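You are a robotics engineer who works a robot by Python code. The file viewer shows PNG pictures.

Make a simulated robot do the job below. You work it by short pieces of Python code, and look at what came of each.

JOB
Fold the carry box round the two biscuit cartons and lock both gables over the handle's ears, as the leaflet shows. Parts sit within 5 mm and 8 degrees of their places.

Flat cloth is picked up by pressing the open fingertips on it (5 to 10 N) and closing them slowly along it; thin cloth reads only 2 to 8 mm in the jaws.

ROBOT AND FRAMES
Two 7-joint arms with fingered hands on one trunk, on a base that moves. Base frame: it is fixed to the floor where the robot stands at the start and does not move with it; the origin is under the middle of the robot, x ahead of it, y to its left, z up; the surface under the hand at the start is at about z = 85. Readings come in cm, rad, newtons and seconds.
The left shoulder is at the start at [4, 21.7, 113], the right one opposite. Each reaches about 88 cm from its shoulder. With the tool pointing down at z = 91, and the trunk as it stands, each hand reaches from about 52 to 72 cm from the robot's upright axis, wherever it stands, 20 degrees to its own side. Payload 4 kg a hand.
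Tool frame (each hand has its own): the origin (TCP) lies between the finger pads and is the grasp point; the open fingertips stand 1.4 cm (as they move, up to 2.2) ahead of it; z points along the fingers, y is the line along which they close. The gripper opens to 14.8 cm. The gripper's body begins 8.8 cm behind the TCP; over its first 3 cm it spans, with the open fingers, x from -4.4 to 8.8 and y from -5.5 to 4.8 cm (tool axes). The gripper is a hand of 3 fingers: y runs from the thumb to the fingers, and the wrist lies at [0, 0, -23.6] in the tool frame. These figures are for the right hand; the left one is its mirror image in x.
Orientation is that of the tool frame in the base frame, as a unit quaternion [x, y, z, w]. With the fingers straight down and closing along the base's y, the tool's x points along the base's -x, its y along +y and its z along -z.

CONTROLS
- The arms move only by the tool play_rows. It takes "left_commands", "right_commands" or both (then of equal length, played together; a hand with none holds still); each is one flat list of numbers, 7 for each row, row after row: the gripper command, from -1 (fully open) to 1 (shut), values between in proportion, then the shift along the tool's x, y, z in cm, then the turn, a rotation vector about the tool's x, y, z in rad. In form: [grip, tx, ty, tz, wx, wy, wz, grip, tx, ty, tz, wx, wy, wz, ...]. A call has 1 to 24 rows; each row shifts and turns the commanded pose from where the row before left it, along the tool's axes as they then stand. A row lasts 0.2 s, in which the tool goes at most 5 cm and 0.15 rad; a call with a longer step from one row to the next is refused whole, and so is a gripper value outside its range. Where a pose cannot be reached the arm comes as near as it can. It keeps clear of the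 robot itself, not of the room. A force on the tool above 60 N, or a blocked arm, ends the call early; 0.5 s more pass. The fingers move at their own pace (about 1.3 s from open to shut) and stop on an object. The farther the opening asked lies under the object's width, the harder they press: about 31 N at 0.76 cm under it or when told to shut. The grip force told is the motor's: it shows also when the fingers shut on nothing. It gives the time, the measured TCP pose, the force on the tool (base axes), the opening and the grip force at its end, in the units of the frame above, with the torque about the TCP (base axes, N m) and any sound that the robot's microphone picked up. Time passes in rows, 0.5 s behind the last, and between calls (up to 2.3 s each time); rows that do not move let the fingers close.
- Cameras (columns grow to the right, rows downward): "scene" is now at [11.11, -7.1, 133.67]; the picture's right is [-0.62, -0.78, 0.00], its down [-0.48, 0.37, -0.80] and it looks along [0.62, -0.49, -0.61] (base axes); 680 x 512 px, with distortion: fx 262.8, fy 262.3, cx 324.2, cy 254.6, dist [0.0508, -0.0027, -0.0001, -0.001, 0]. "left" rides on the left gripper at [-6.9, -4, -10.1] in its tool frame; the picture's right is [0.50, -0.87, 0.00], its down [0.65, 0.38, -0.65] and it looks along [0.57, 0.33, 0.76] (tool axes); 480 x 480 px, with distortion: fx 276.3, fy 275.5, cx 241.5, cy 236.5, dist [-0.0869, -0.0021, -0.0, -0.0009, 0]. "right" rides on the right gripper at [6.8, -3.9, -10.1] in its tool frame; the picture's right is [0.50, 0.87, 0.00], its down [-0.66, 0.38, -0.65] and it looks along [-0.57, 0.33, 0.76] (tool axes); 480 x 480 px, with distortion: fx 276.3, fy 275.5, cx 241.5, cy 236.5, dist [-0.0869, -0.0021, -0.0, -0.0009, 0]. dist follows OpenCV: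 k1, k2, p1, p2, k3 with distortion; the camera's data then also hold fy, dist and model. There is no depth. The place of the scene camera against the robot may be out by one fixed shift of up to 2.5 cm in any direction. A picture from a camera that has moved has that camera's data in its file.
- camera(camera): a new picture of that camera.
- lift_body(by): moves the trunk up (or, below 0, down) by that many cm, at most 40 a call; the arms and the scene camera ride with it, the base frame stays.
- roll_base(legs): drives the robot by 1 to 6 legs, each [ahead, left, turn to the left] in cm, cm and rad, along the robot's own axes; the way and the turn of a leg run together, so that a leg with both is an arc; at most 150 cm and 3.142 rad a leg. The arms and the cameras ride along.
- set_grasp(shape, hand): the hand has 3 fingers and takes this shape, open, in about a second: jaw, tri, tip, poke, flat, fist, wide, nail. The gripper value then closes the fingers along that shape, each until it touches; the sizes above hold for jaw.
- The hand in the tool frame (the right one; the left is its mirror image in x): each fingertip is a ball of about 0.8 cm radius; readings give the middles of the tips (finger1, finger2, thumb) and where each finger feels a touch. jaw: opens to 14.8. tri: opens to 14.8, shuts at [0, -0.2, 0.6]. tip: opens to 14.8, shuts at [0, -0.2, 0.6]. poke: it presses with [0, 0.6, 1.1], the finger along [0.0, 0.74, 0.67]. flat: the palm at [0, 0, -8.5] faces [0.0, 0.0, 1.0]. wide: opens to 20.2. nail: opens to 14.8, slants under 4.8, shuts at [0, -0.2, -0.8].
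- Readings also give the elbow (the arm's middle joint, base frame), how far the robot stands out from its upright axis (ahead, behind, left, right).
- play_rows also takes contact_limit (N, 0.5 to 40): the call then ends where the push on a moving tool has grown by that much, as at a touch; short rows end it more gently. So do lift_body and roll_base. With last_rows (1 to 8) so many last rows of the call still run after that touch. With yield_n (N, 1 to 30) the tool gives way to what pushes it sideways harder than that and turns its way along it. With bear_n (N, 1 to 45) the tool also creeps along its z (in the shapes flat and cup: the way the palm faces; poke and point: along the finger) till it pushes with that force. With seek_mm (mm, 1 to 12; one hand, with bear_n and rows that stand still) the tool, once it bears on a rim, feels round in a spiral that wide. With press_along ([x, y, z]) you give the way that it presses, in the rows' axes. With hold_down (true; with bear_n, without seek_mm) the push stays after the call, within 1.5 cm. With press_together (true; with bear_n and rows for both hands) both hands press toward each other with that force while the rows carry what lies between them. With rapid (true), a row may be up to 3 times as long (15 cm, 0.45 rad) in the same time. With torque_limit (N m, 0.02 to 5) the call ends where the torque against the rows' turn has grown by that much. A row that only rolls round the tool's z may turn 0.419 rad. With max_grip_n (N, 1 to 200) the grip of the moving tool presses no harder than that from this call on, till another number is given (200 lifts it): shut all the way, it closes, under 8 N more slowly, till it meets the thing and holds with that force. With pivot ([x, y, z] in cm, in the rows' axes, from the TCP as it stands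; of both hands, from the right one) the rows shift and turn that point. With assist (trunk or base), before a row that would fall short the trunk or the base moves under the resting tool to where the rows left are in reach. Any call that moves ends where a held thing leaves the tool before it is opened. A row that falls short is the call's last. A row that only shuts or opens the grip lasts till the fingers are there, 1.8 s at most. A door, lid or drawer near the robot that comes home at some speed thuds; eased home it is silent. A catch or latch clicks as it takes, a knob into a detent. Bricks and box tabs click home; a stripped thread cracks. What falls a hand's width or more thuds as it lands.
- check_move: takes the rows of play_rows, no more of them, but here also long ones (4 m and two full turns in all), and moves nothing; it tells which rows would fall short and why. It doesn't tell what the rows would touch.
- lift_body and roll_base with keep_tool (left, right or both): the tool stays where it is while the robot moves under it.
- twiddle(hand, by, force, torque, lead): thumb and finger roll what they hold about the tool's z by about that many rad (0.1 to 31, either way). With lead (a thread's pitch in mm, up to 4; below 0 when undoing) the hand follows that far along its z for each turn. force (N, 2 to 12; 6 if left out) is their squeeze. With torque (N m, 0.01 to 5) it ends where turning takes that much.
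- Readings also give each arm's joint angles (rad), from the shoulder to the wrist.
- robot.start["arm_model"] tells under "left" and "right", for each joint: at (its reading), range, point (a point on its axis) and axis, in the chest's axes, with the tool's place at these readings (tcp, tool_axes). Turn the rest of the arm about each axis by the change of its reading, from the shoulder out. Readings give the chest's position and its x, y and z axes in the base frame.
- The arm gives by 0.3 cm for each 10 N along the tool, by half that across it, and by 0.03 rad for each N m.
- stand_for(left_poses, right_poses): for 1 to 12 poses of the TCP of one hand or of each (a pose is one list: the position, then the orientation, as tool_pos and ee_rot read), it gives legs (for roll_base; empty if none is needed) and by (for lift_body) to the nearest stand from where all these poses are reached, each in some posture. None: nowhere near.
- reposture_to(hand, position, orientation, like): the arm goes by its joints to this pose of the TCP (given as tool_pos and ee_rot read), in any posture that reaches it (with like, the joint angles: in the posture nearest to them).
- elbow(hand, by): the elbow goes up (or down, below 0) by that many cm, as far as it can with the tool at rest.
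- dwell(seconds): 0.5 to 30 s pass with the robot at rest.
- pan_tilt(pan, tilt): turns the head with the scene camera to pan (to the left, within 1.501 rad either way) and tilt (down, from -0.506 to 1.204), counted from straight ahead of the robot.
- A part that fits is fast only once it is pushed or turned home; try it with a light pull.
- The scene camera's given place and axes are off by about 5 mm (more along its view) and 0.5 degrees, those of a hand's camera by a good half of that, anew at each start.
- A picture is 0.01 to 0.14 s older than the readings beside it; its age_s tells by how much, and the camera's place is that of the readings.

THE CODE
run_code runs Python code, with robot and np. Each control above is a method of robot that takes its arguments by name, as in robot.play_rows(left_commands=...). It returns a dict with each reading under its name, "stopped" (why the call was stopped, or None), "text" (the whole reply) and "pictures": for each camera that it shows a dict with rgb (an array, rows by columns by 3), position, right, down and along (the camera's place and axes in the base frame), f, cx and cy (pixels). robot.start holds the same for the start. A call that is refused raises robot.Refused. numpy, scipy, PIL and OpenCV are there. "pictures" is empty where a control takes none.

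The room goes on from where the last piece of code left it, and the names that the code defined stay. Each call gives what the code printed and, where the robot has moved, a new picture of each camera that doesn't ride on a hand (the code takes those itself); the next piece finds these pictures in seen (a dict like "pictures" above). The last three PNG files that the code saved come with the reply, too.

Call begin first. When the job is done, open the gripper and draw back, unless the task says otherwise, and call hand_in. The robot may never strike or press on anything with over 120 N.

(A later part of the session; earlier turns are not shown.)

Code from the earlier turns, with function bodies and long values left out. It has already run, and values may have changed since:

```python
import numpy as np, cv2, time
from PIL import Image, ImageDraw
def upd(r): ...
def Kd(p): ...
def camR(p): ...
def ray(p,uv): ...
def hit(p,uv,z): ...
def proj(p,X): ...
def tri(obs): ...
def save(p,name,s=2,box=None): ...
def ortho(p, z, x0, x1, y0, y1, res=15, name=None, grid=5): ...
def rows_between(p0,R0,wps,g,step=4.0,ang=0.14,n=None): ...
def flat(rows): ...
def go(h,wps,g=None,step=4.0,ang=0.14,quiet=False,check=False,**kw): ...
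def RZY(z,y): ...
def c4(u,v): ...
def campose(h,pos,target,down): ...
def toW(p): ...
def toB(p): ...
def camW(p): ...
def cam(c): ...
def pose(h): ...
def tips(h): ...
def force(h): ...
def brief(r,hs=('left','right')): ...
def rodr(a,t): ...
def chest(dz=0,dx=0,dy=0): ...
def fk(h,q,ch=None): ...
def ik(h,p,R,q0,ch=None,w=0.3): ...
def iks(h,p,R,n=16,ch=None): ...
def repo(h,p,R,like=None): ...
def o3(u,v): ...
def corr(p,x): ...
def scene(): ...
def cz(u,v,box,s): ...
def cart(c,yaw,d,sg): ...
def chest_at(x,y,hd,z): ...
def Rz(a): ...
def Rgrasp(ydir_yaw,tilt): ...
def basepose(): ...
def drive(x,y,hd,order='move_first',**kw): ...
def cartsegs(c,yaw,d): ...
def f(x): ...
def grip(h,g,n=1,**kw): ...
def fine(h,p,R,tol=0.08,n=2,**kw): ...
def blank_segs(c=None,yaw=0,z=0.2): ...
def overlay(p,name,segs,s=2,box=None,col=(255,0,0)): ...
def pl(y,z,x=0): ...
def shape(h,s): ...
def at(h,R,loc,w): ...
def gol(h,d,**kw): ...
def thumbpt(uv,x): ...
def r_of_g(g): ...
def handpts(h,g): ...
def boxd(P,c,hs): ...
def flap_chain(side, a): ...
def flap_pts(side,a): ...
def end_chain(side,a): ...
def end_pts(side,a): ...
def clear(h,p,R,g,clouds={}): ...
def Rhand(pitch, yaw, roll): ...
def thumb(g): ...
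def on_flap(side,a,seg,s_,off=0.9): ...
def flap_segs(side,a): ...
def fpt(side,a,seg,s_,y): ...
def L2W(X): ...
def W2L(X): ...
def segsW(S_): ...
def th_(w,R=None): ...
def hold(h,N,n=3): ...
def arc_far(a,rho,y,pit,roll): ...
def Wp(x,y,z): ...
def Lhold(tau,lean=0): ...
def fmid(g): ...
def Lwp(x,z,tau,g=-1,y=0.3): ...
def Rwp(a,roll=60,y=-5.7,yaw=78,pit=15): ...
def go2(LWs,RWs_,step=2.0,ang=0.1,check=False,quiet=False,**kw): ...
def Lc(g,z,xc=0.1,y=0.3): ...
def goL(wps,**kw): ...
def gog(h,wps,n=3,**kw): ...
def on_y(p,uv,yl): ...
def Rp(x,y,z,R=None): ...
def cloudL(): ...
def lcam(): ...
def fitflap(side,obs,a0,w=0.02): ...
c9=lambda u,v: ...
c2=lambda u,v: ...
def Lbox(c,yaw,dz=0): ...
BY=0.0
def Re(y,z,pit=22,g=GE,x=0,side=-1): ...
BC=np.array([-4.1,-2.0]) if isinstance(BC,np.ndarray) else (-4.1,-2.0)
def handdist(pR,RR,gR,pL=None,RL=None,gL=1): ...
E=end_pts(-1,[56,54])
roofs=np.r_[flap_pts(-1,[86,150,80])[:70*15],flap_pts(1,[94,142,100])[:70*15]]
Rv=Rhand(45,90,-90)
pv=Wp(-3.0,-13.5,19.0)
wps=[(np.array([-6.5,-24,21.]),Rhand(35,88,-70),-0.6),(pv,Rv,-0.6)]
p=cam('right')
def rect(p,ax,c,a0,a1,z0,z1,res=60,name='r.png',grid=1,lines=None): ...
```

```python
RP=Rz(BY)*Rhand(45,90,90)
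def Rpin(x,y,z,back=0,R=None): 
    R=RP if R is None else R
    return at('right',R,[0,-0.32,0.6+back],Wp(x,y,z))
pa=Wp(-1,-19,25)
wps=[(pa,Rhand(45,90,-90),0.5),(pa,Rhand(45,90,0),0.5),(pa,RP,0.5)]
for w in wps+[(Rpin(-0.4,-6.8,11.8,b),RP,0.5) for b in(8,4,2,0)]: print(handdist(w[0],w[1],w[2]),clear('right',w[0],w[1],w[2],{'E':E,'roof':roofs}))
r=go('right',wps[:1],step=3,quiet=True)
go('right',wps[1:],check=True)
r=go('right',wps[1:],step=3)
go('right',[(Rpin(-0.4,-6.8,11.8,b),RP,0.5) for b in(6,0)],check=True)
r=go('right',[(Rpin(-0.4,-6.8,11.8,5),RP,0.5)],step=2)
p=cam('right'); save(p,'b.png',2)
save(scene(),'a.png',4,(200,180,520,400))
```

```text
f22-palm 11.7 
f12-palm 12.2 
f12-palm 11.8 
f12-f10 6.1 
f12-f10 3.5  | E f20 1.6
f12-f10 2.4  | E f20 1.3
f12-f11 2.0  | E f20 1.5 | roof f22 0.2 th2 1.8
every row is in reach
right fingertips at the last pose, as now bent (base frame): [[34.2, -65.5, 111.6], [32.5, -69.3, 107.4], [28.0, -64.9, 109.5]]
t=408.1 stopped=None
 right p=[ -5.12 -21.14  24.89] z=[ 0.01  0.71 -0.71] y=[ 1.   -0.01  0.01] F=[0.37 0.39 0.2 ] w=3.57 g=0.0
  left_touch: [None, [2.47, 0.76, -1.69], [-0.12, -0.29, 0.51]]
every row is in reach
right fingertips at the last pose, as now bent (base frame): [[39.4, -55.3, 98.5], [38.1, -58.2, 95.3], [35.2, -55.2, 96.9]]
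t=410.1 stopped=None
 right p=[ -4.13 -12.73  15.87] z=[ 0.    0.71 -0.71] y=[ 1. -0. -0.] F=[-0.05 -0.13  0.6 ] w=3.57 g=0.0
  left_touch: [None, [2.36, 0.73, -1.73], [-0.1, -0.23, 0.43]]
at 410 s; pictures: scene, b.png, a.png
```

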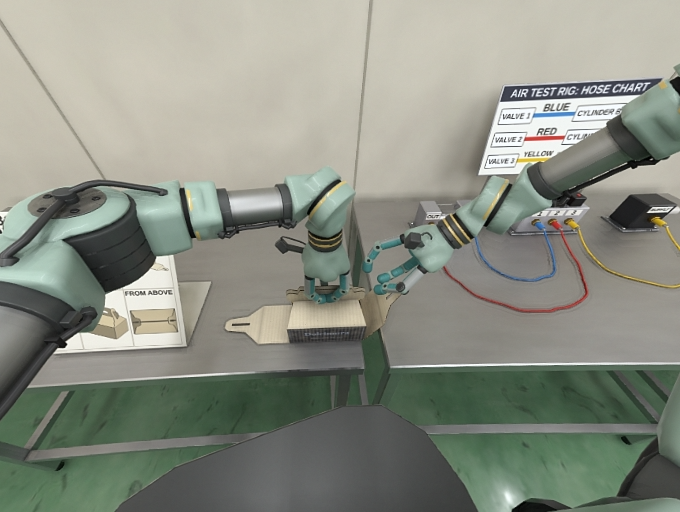

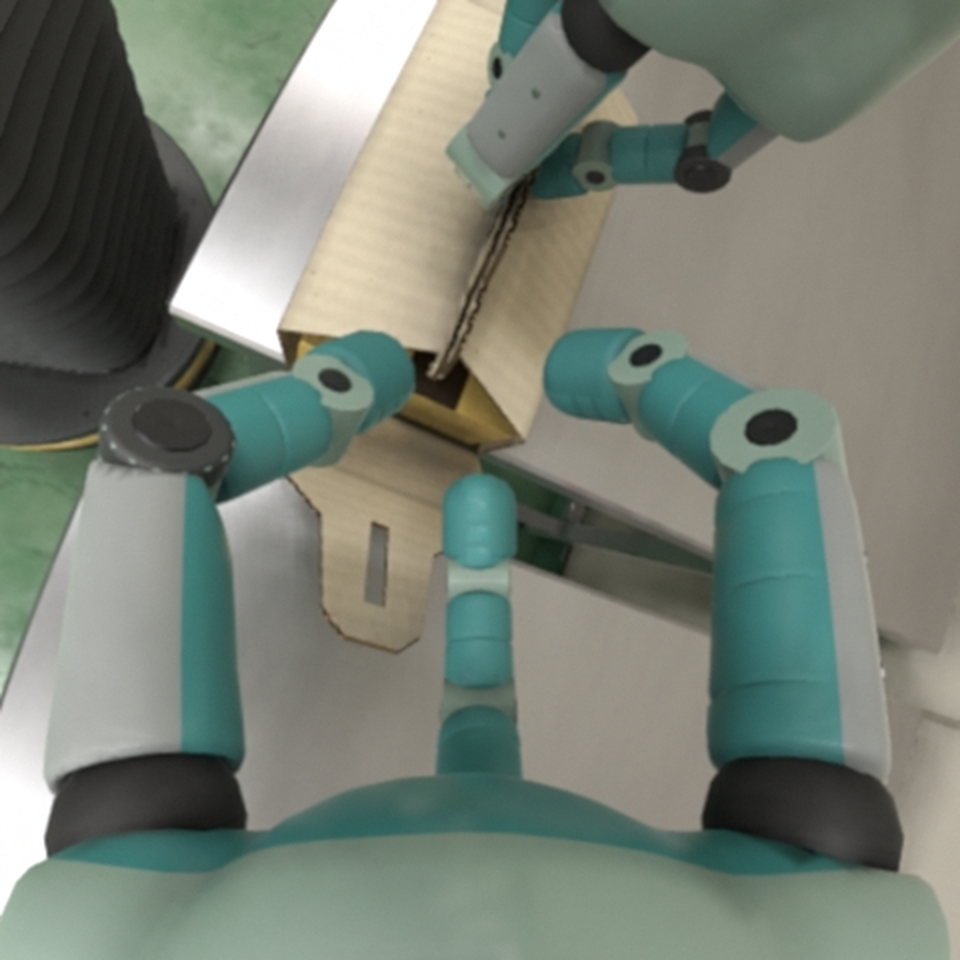

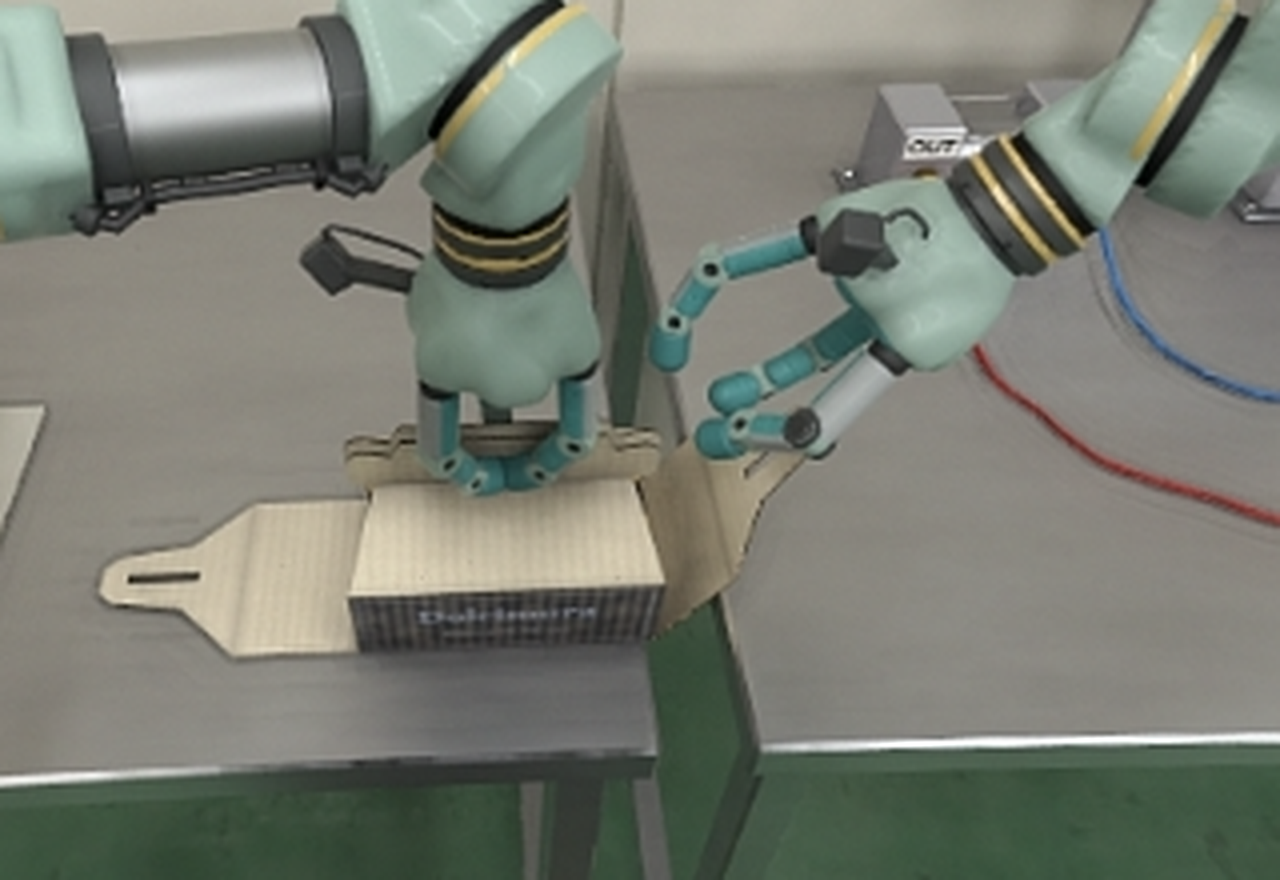

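```python
def onz(p,uv,z): 
    o=W2L(p['position']); v=Rz(-BY).apply(ray(p,[uv])[0]); return o+v*(z-o[2])/v[2]
for uv,z in [((447,352),13.3),((437,370),12.2),((527,190),14.8),((500,245),14.8),((490,255),13.8)]: print(uv,onz(p,np.array(uv)/2,z))
r=go('right',[(Rpin(-0.5,-6.8,11.8,2),RP,0.5)],step=1,contact_limit=3)
r=go('right',[(Rpin(-0.5,-6.8,11.8,0),RP,0.5)],step=0.5,contact_limit=3)
print([W2L(t) for t in tips('right')])
p=cam('right'); save(p,'b.png',2)
save(scene(),'a.png',7,(260,220,440,360))
```

```text
(447, 352) [-1.16 -8.28 13.3 ]
(437, 370) [-1.02 -8.55 12.2 ]
(527, 190) [-1.13 -3.69 14.8 ]
(500, 245) [-1.23 -5.52 14.8 ]
(490, 255) [-1.18 -5.36 13.8 ]
t=411.8 stopped=None
 right p=[ -4.29 -10.66  13.61] z=[-0.01  0.71 -0.71] y=[ 1.    0.01 -0.  ] F=[-0.41 -0.3  -0.2 ] w=3.57 g=0.0
  left_touch: [None, [2.52, 0.85, -1.72], [-0.1, -0.19, 0.35]]
t=413.1 stopped=None
 right p=[-4.29 -9.17 12.32] z=[ 0.    0.71 -0.71] y=[1. 0. 0.] F=[0.29 0.57 0.8 ] w=3.57 g=0.1
  left_touch: [None, [2.47, 0.76, -1.7], [-0.08, -0.22, 0.47]]
[array([ 1.12, -5.09, 13.49]), array([ 1.09, -8.34, 10.35]), array([-2.77, -6.74, 11.85])]
at 413 s; pictures: scene, b.png, a.png
```

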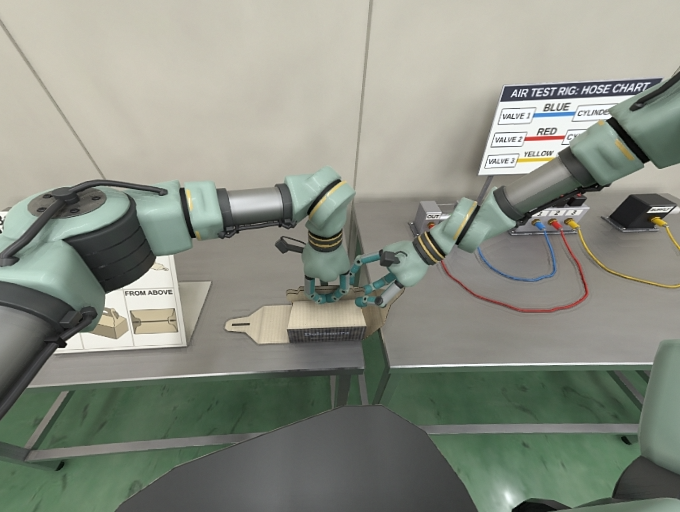

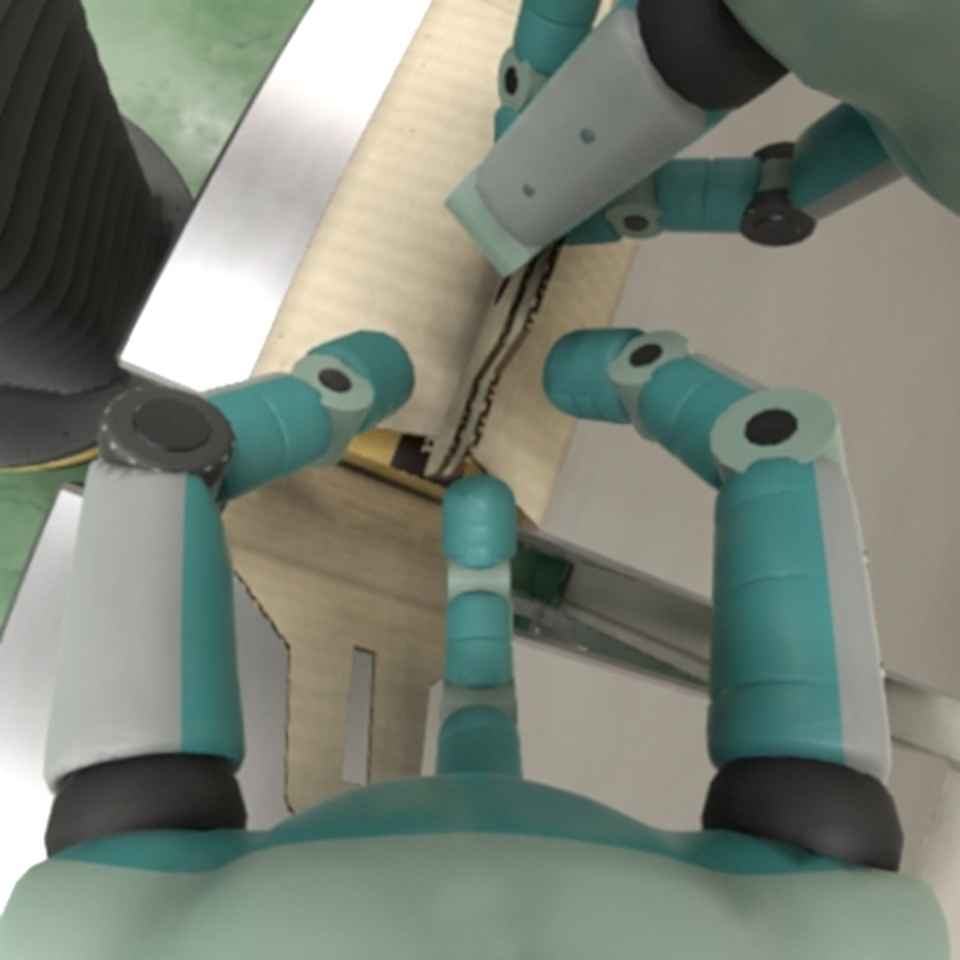

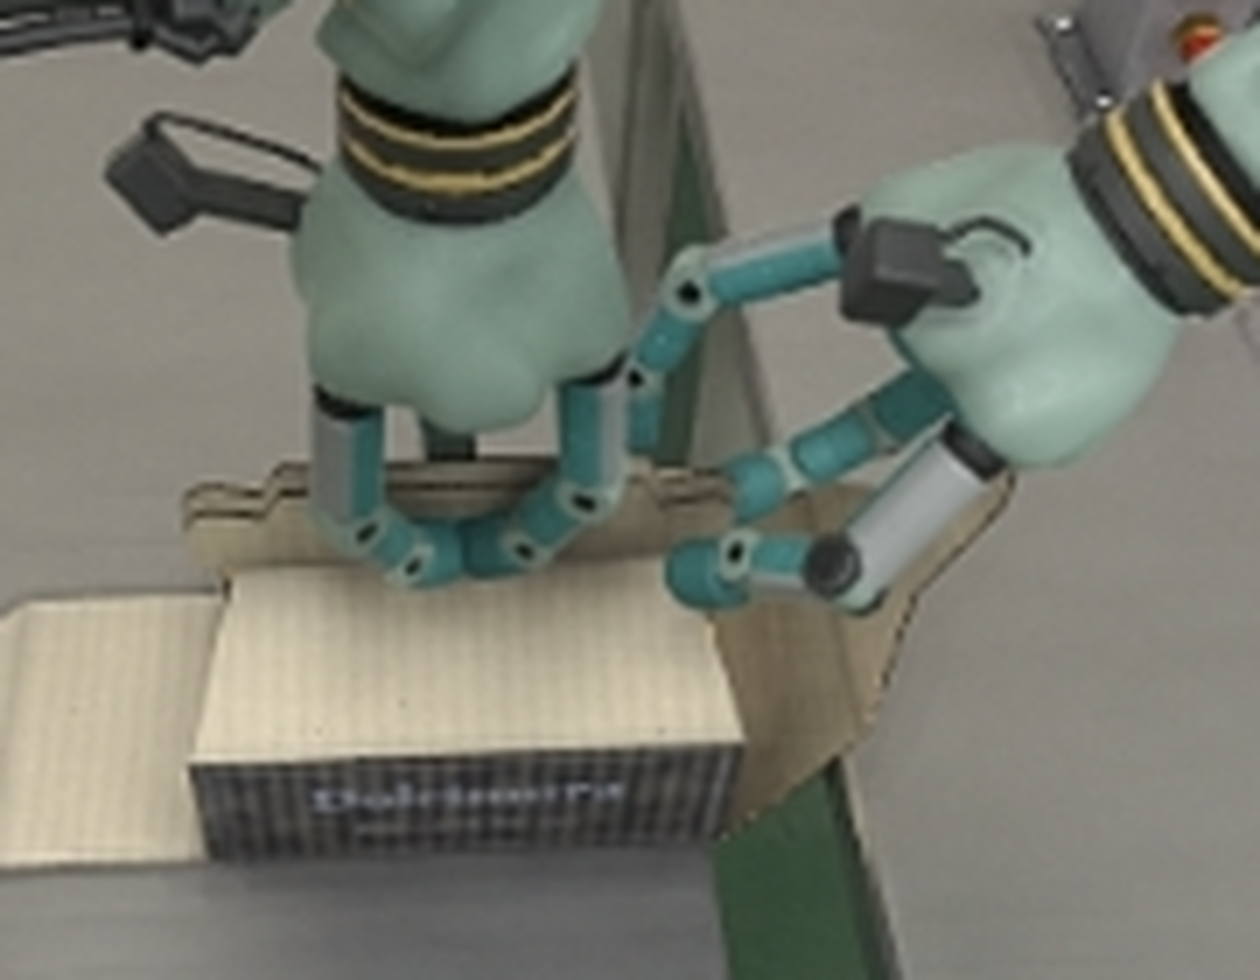

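```python
r=go('right',[(Rpin(-0.65,-6.7,11.9,0),RP,0.5)],step=0.5,quiet=True)
r=grip('right',1,n=1,max_grip_n=5); r=grip('right',1,n=4,max_grip_n=5); brief(r)
print([W2L(t) for t in tips('right')])
p=cam('right'); save(p,'b.png',4,(140,110,340,310))
save(scene(),'a.png',7,(260,220,440,360))
```

```text
t=416.1 stopped=None
 left p=[-4.67 -1.74 11.29] z=[-0. -0. -1.] y=[-0.99 -0.14  0.01] F=[-1.78  2.7   3.1 ] w=0.80 g=31.0
 right p=[-4.5  -9.24 12.2 ] z=[ 0.    0.71 -0.71] y=[ 1. -0. -0.] F=[ 0.72 -2.31  0.  ] w=0.33 g=4.9
  left_mean force: [0.28, 3.09, 2.39]
  left_touch: [None, [2.53, 0.81, -1.65], [-0.01, -0.25, 0.38]]
  right_mean force: [0.08, -2.9, 0.13]
  right_touch: [None, [-0.4, 0.17, 0.63], [0.16, -0.57, 0.47]]
[array([ 0.05, -6.46, 12.24]), array([ 0.02, -7.2 , 11.34]), array([-1.58, -6.74, 11.84])]
at 416 s; pictures: scene, b.png, a.png
```

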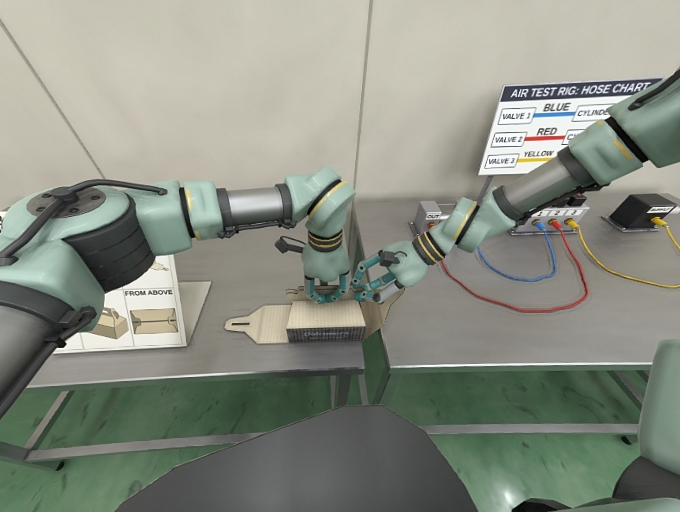

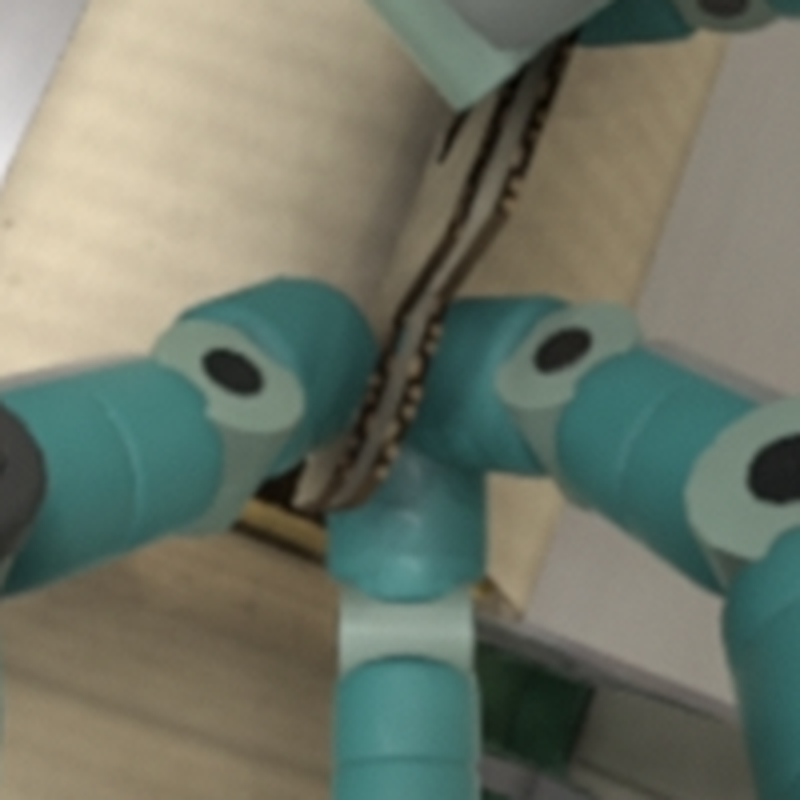

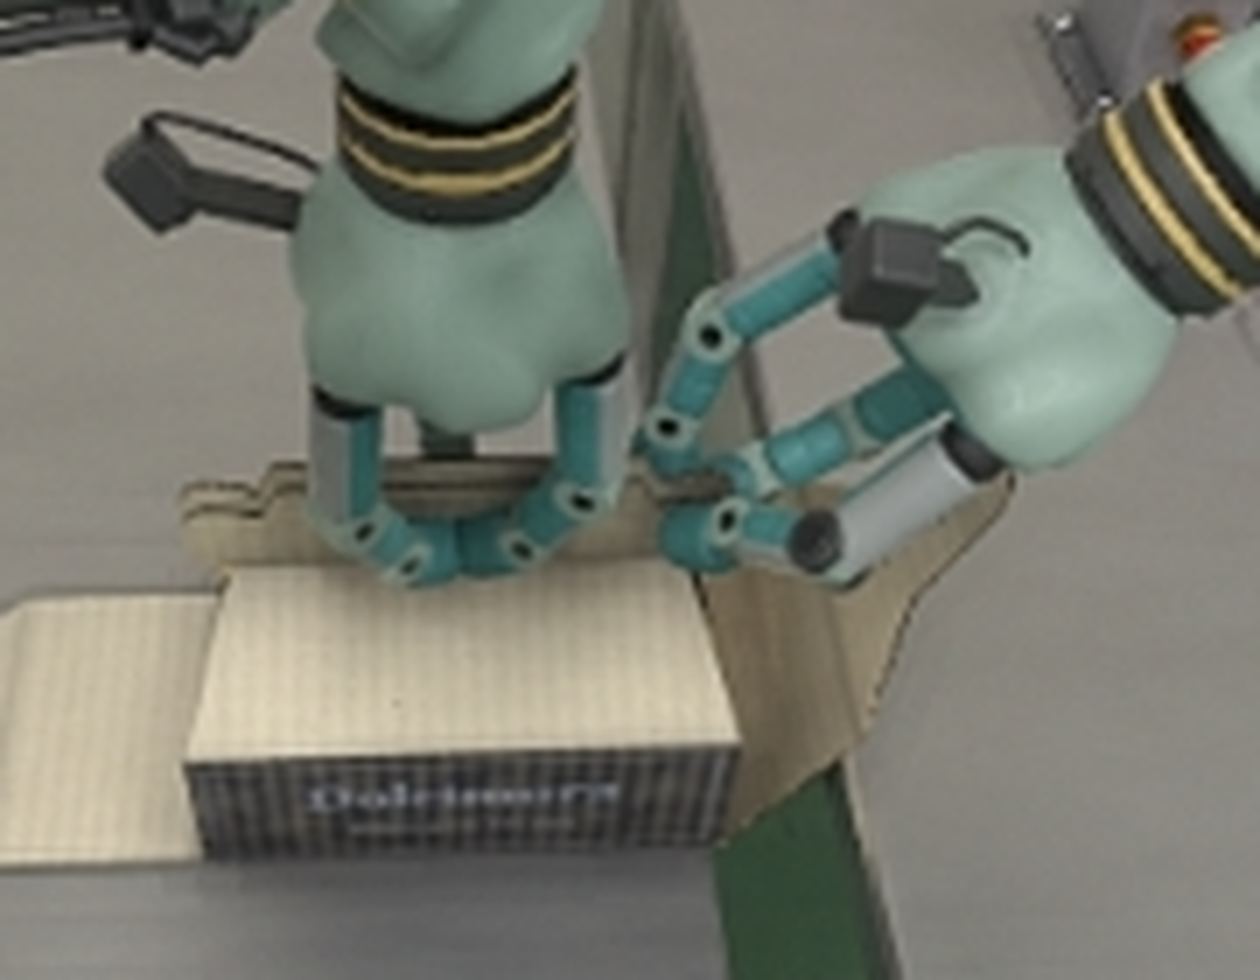

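```python
r=grip('right',1,n=2,max_grip_n=7)
pL,RL=pose('left')
RL0=Lhold(0)
print(RL0.as_matrix())
r=gog('left',[(np.array([BC[0]-0.95,pL[1]+0.2,pL[2]]),RL0,0.72)],n=6)
r=upd(robot.dwell(seconds=0.6)); brief(r)
print([W2L(t) for t in tips('left')],[W2L(t) for t in tips('right')])
p=cam('right'); save(p,'b.png',3,(100,50,400,330))
rect(scene(),'x',-0.7,-10,10,6,17,55,'a.png')
save(lcam(),'c.png',2)
```

```text
[[ 0. -1.  0.]
 [-1.  0. -0.]
 [ 0.  0. -1.]]
t=419.3 stopped=None
 left p=[-4.98 -1.56 11.23] z=[ 0. -0. -1.] y=[-1. -0. -0.] F=[-0.09 -0.04  0.6 ] w=2.04 g=0.0
  right_touch: [None, None, [0.04, -0.66, 0.64]]
t=419.9 stopped=None
 left p=[-5.02 -1.53 11.19] z=[ 0. -0. -1.] y=[-1. -0. -0.] F=[ 0.4  -0.15  0.3 ] w=1.94 g=0.0
 right p=[-4.4  -9.26 12.32] z=[-0.    0.71 -0.71] y=[ 1. -0. -0.] F=[ 0.62 -0.16  0.8 ] w=0.35 g=4.6
  left_mean force: [-0.22, 0.06, -0.04]
  right_mean force: [0.67, -0.14, 1.24]
  right_touch: [[0.33, 0.12, 0.68], None, [0.07, -0.66, 0.56]]
[array([-1.79,  2.08, 10.63]), array([-1.86, -1.07, 10.64]), array([ 0.81,  0.48, 10.63])] [array([ 0.13, -6.48, 12.35]), array([ 0.11, -7.22, 11.46]), array([-1.44, -6.88, 11.89])]
at 420 s; pictures: scene, b.png, a.png, c.png
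```

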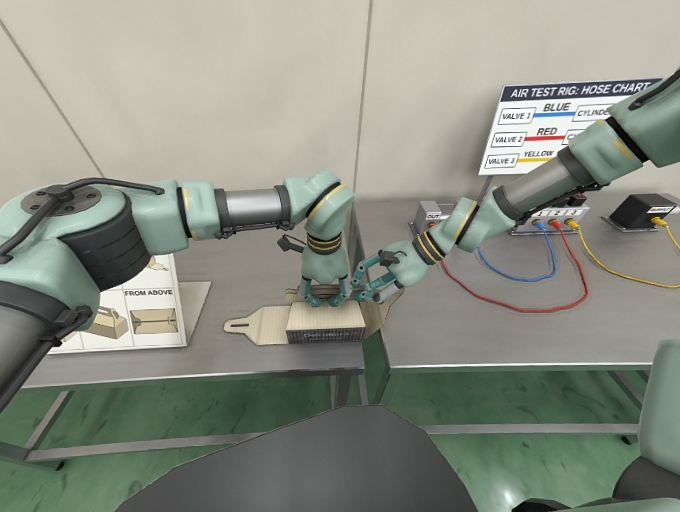

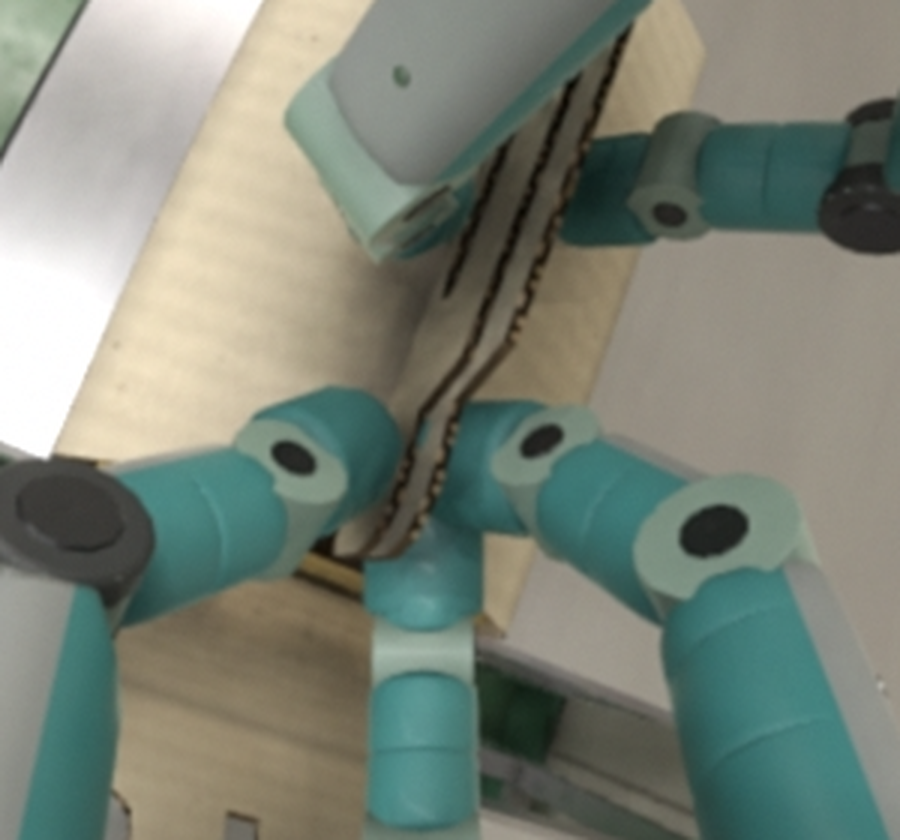

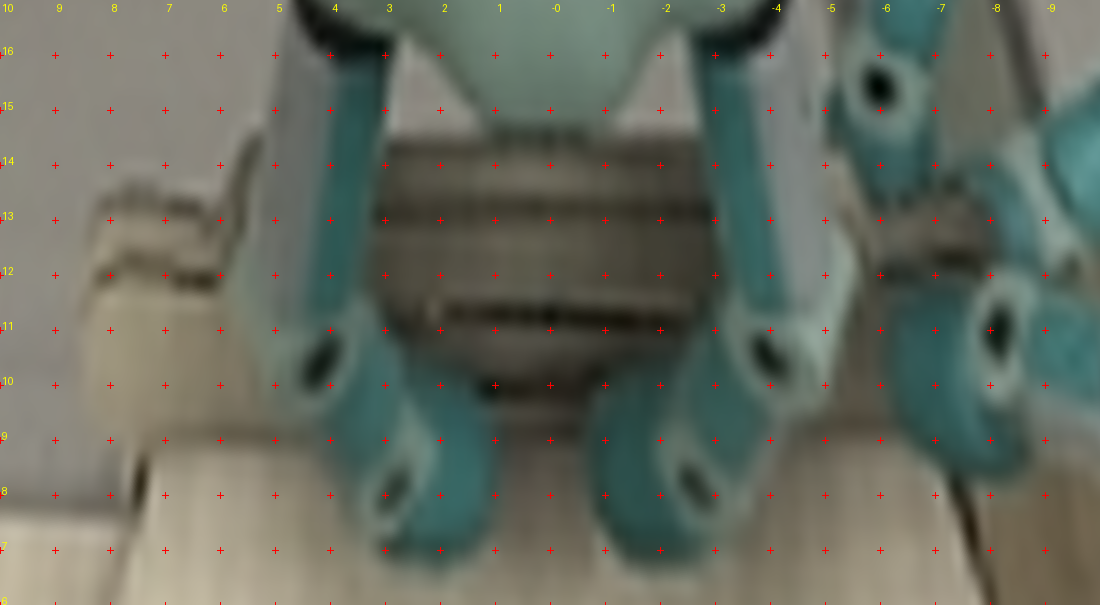

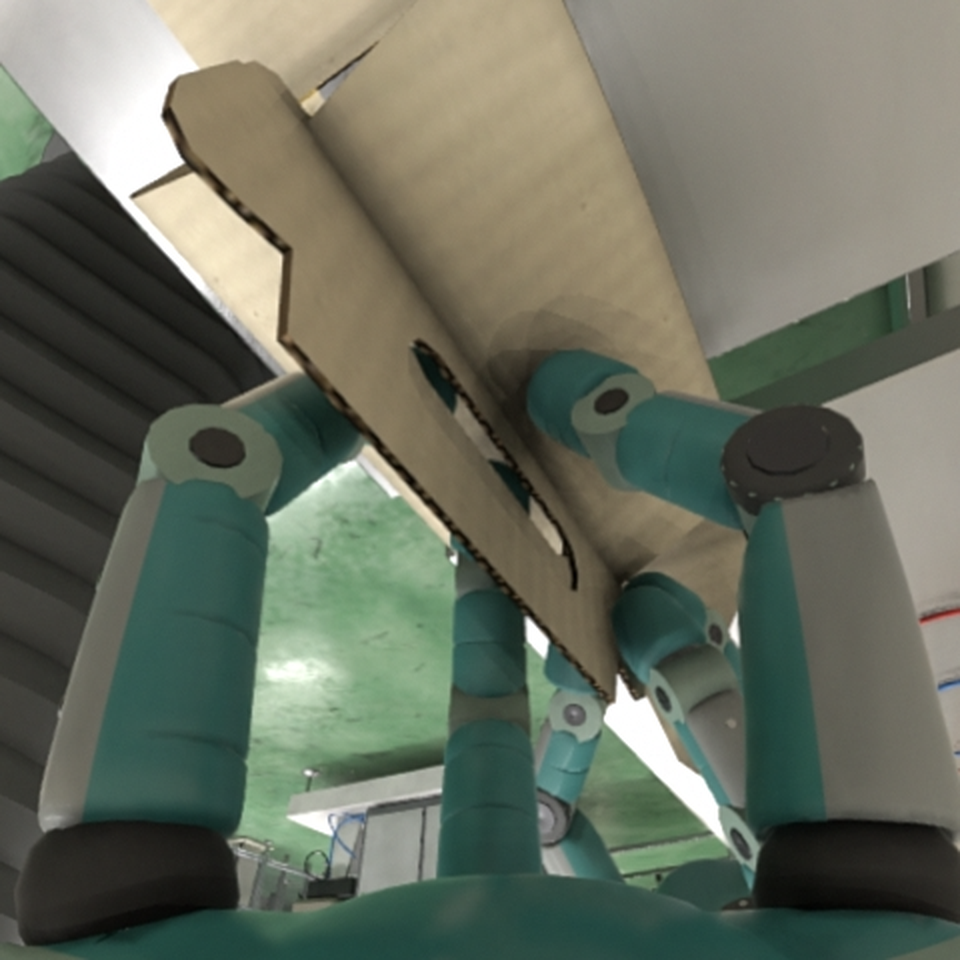

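```python
r=grip('right',1,n=2,max_grip_n=4)
for dz in(0.4,0.4):
    r=gol('left',[0,0,-dz],step=0.2,contact_limit=10,quiet=True); r=upd(robot.dwell(seconds=0.5)); brief(r)
print([W2L(t) for t in tips('left')],[W2L(t) for t in tips('right')])
p=cam('right'); save(p,'b.png',3,(100,50,400,330))
rect(scene(),'x',-0.7,-10,10,6,17,55,'a.png')
```

```text
t=422.1 stopped=None
 left p=[-4.96 -1.64 10.97] z=[ 0. -0. -1.] y=[-1. -0. -0.] F=[ 0.8  -0.07  1.  ] w=2.04 g=0.1
 right p=[-4.42 -9.28 12.31] z=[-0.    0.71 -0.71] y=[ 1. -0. -0.] F=[-0.34 -0.7   1.  ] w=0.38 g=3.6
  left_mean force: [-0.33, 0.21, 1.2]
  left_touch: [None, None, [-0.04, -1.46, 1.08]]
  right_mean force: [0.63, -0.27, 0.7]
  right_touch: [None, None, [-0.01, -0.64, 0.59]]
t=423.4 stopped=None
 left p=[-4.95 -1.5  10.73] z=[ 0.01 -0.01 -1.  ] y=[-1.   -0.   -0.01] F=[ 0.84 -0.39  4.7 ] w=1.92 g=0.1
 right p=[-4.34 -9.19 12.1 ] z=[-0.    0.71 -0.71] y=[ 1. -0. -0.] F=[-0.58  0.07  0.4 ] w=0.36 g=2.9
  left_mean force: [0.27, -0.22, 5.67]
  left_touch: [None, None, [0.05, -1.75, 1.36]]
  right_mean force: [-0.47, 0.01, -0.38]
  right_touch: [None, None, [-0.11, -0.59, 0.62]]
[array([-1.72,  2.1 , 10.16]), array([-1.79, -1.05, 10.18]), array([ 0.88,  0.51, 10.18])] [array([ 0.19, -6.4 , 12.13]), array([ 0.18, -7.14, 11.24]), array([-1.56, -6.76, 11.7 ])]
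at 423 s; pictures: scene, b.png, a.png
```

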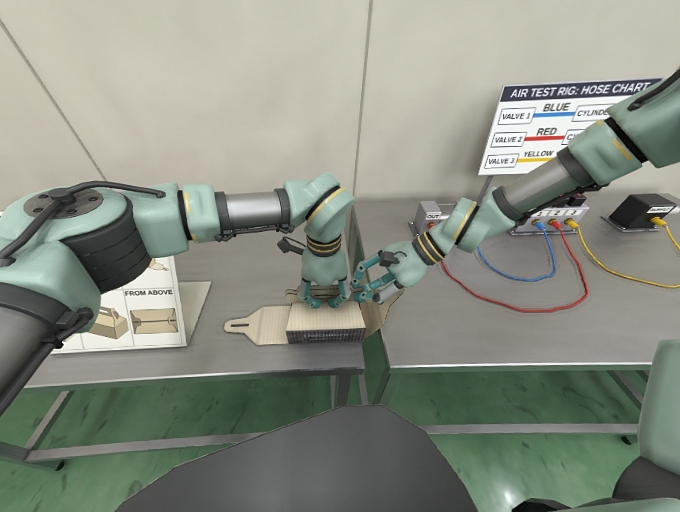

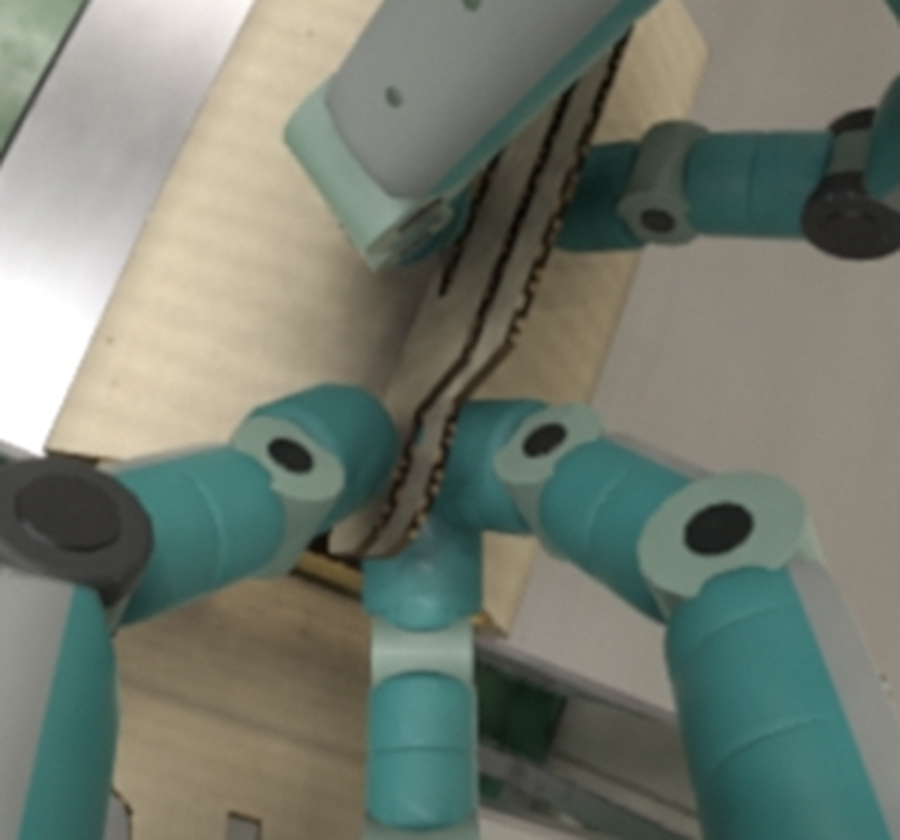

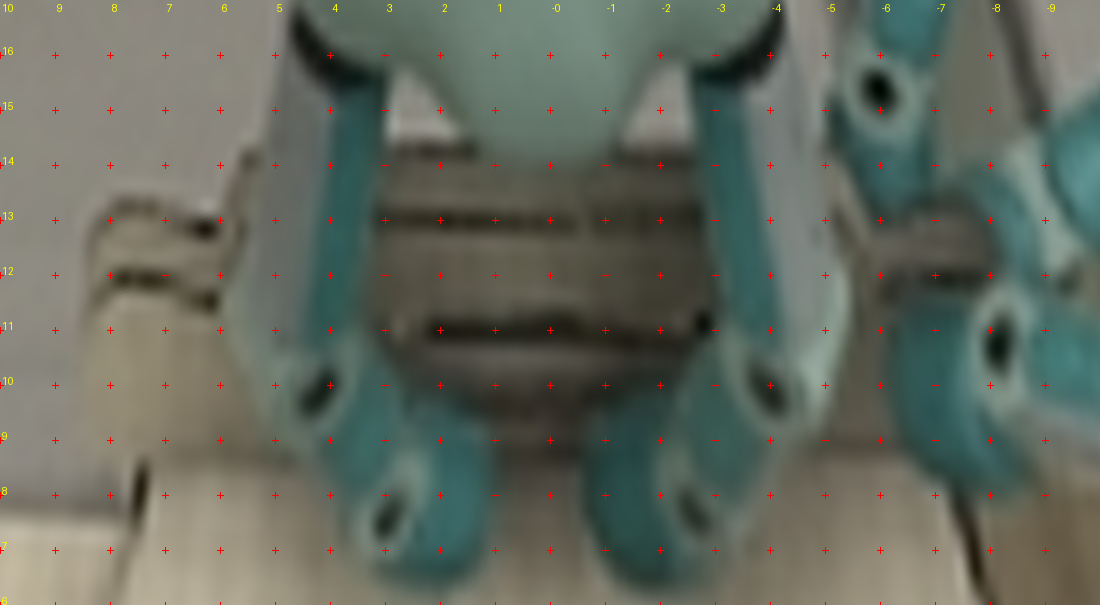

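```python
r=gol('right',[0,0,0.85],step=0.15,quiet=True); r=upd(robot.dwell(seconds=0.5)); brief(r)
print([W2L(t) for t in tips('left')],[W2L(t) for t in tips('right')])
p=cam('right'); save(p,'b.png',3,(100,50,400,330))
rect(scene(),'x',-0.7,-10,10,6,17,55,'a.png')
```

```text
t=425.6 stopped=None
 left p=[-4.97 -1.49 10.71] z=[ 0. -0. -1.] y=[-1. -0. -0.] F=[ 1.12 -0.04  5.3 ] w=2.14 g=0.1
 right p=[-4.53 -9.2  12.88] z=[-0.    0.71 -0.71] y=[ 1. -0. -0.] F=[ 1.37  0.85 -3.4 ] w=0.32 g=4.0
  left_mean force: [0.26, -0.64, 5.48]
  left_touch: [[-1.74, 0.52, 1.49], [1.67, 0.48, 1.51], [-0.06, -1.91, 1.38]]
  right_mean force: [0.07, 0.62, -3.21]
  right_touch: [None, None, [0.0, -0.66, 0.55]]
[array([-1.93,  2.1 , 10.12]), array([-1.84, -1.07, 10.1 ]), array([ 1.01,  0.52, 10.07])] [array([ 0.  , -6.42, 12.91]), array([-0.01, -7.21, 12.02]), array([-1.75, -6.77, 12.48])]
at 426 s; pictures: scene, b.png, a.png
```

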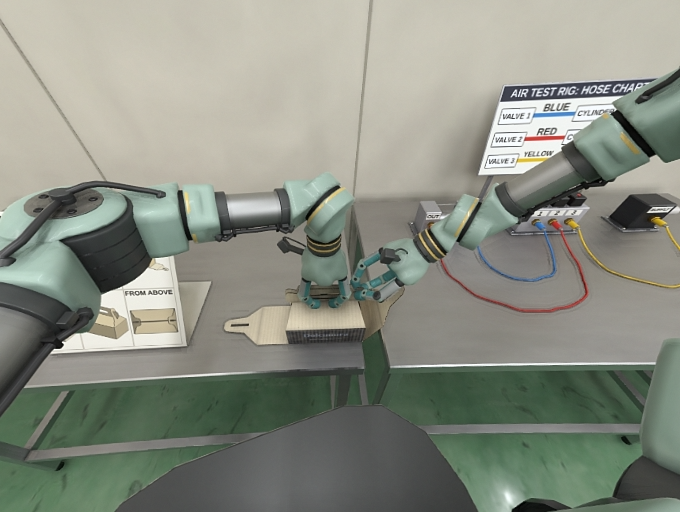

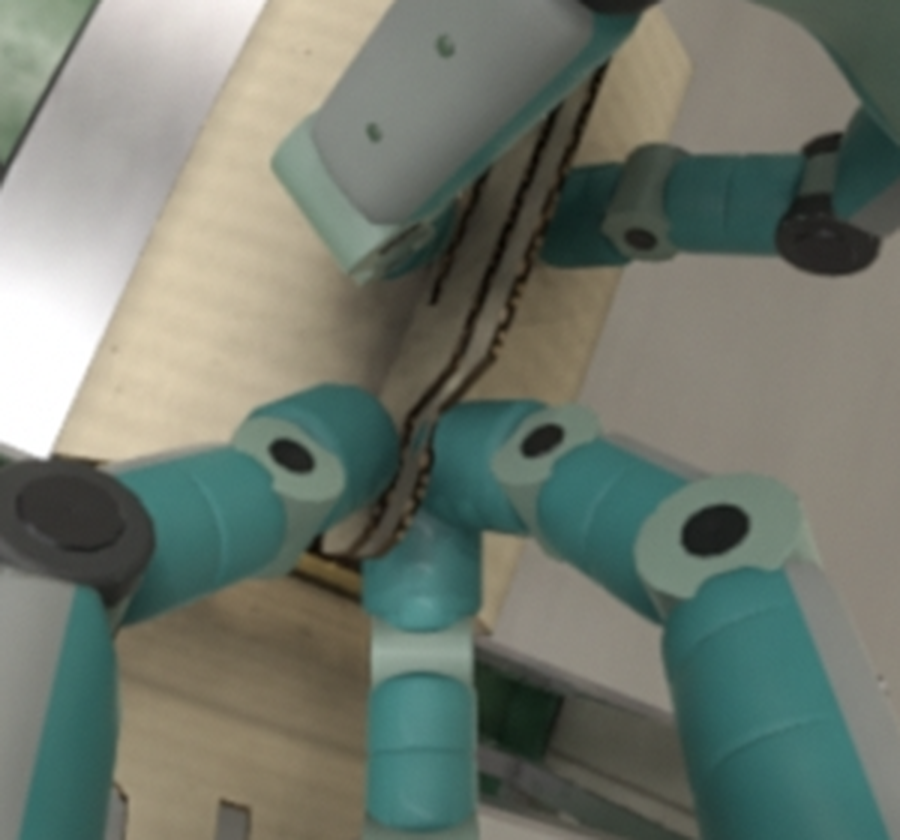

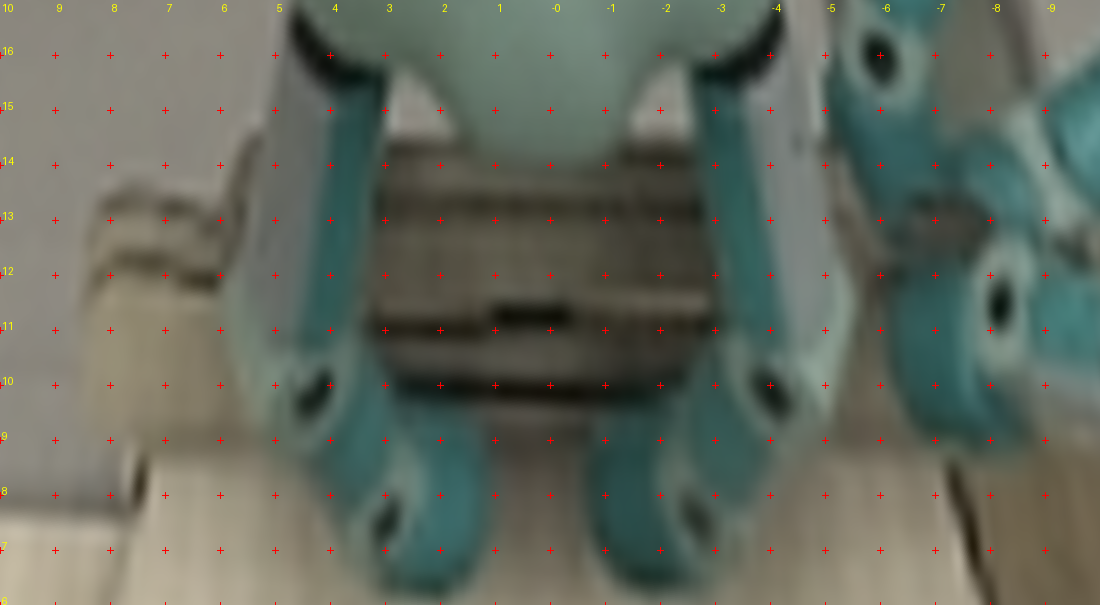

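```python
r=gol('right',[0,0,-0.2],step=0.15,quiet=True)
pL,RL=pose('left')
r=go('left',[(pL+[0,0,0.7],RL0),(pL+[-0.75,0,0.7],RL0)],step=0.4,quiet=True); r=upd(robot.dwell(seconds=0.5)); brief(r)
r=grip('right',1,n=2,max_grip_n=3)
r=go('left',[(pL+[-0.75,0,0.0],RL0)],step=0.15,contact_limit=10,quiet=True); r=upd(robot.dwell(seconds=0.5)); brief(r)
print([W2L(t) for t in tips('left')],[W2L(t) for t in tips('right')])
p=cam('right'); save(p,'b.png',3,(100,50,400,330))
rect(scene(),'x',-0.7,-10,10,6,17,55,'a.png')
```

```text
t=427.9 stopped=None
 left p=[-5.79 -1.53 11.23] z=[ 0. -0. -1.] y=[-1. -0. -0.] F=[2.47 0.36 1.  ] w=2.13 g=0.0
 right p=[-4.44 -9.15 12.85] z=[-0.    0.71 -0.71] y=[ 1. -0. -0.] F=[-0.48 -0.88  0.2 ] w=0.42 g=2.5
  left_mean force: [1.77, -0.22, 1.33]
  left_touch: [None, None, [-0.01, -1.82, 1.31]]
  right_mean force: [-0.8, -0.14, 0.34]
  right_touch: [None, None, [-0.08, -0.72, 0.61]]
t=430.3 stopped=None
 left p=[-5.88 -1.61 10.89] z=[ 0.  0. -1.] y=[-1.    0.01 -0.  ] F=[0.35 1.15 5.5 ] w=2.09 g=0.0
 right p=[-4.53 -9.17 12.75] z=[-0.    0.71 -0.71] y=[ 1. -0. -0.] F=[-1.23 -0.67 -2.7 ] w=0.43 g=3.6
  left_mean force: [0.89, -0.36, 6.19]
  left_touch: [None, None, [0.35, -1.88, 1.35]]
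  right_mean force: [-1.47, 0.57, -1.86]
  right_touch: [None, None, [0.03, -0.71, 0.68]]
[array([-2.64,  2.02, 10.29]), array([-2.71, -1.19, 10.22]), array([-0.02,  0.28, 10.35])] [array([-0.  , -6.38, 12.78]), array([-0.02, -7.18, 11.89]), array([-1.7 , -6.62, 12.2 ])]
at 430 s; pictures: scene, b.png, a.png
```

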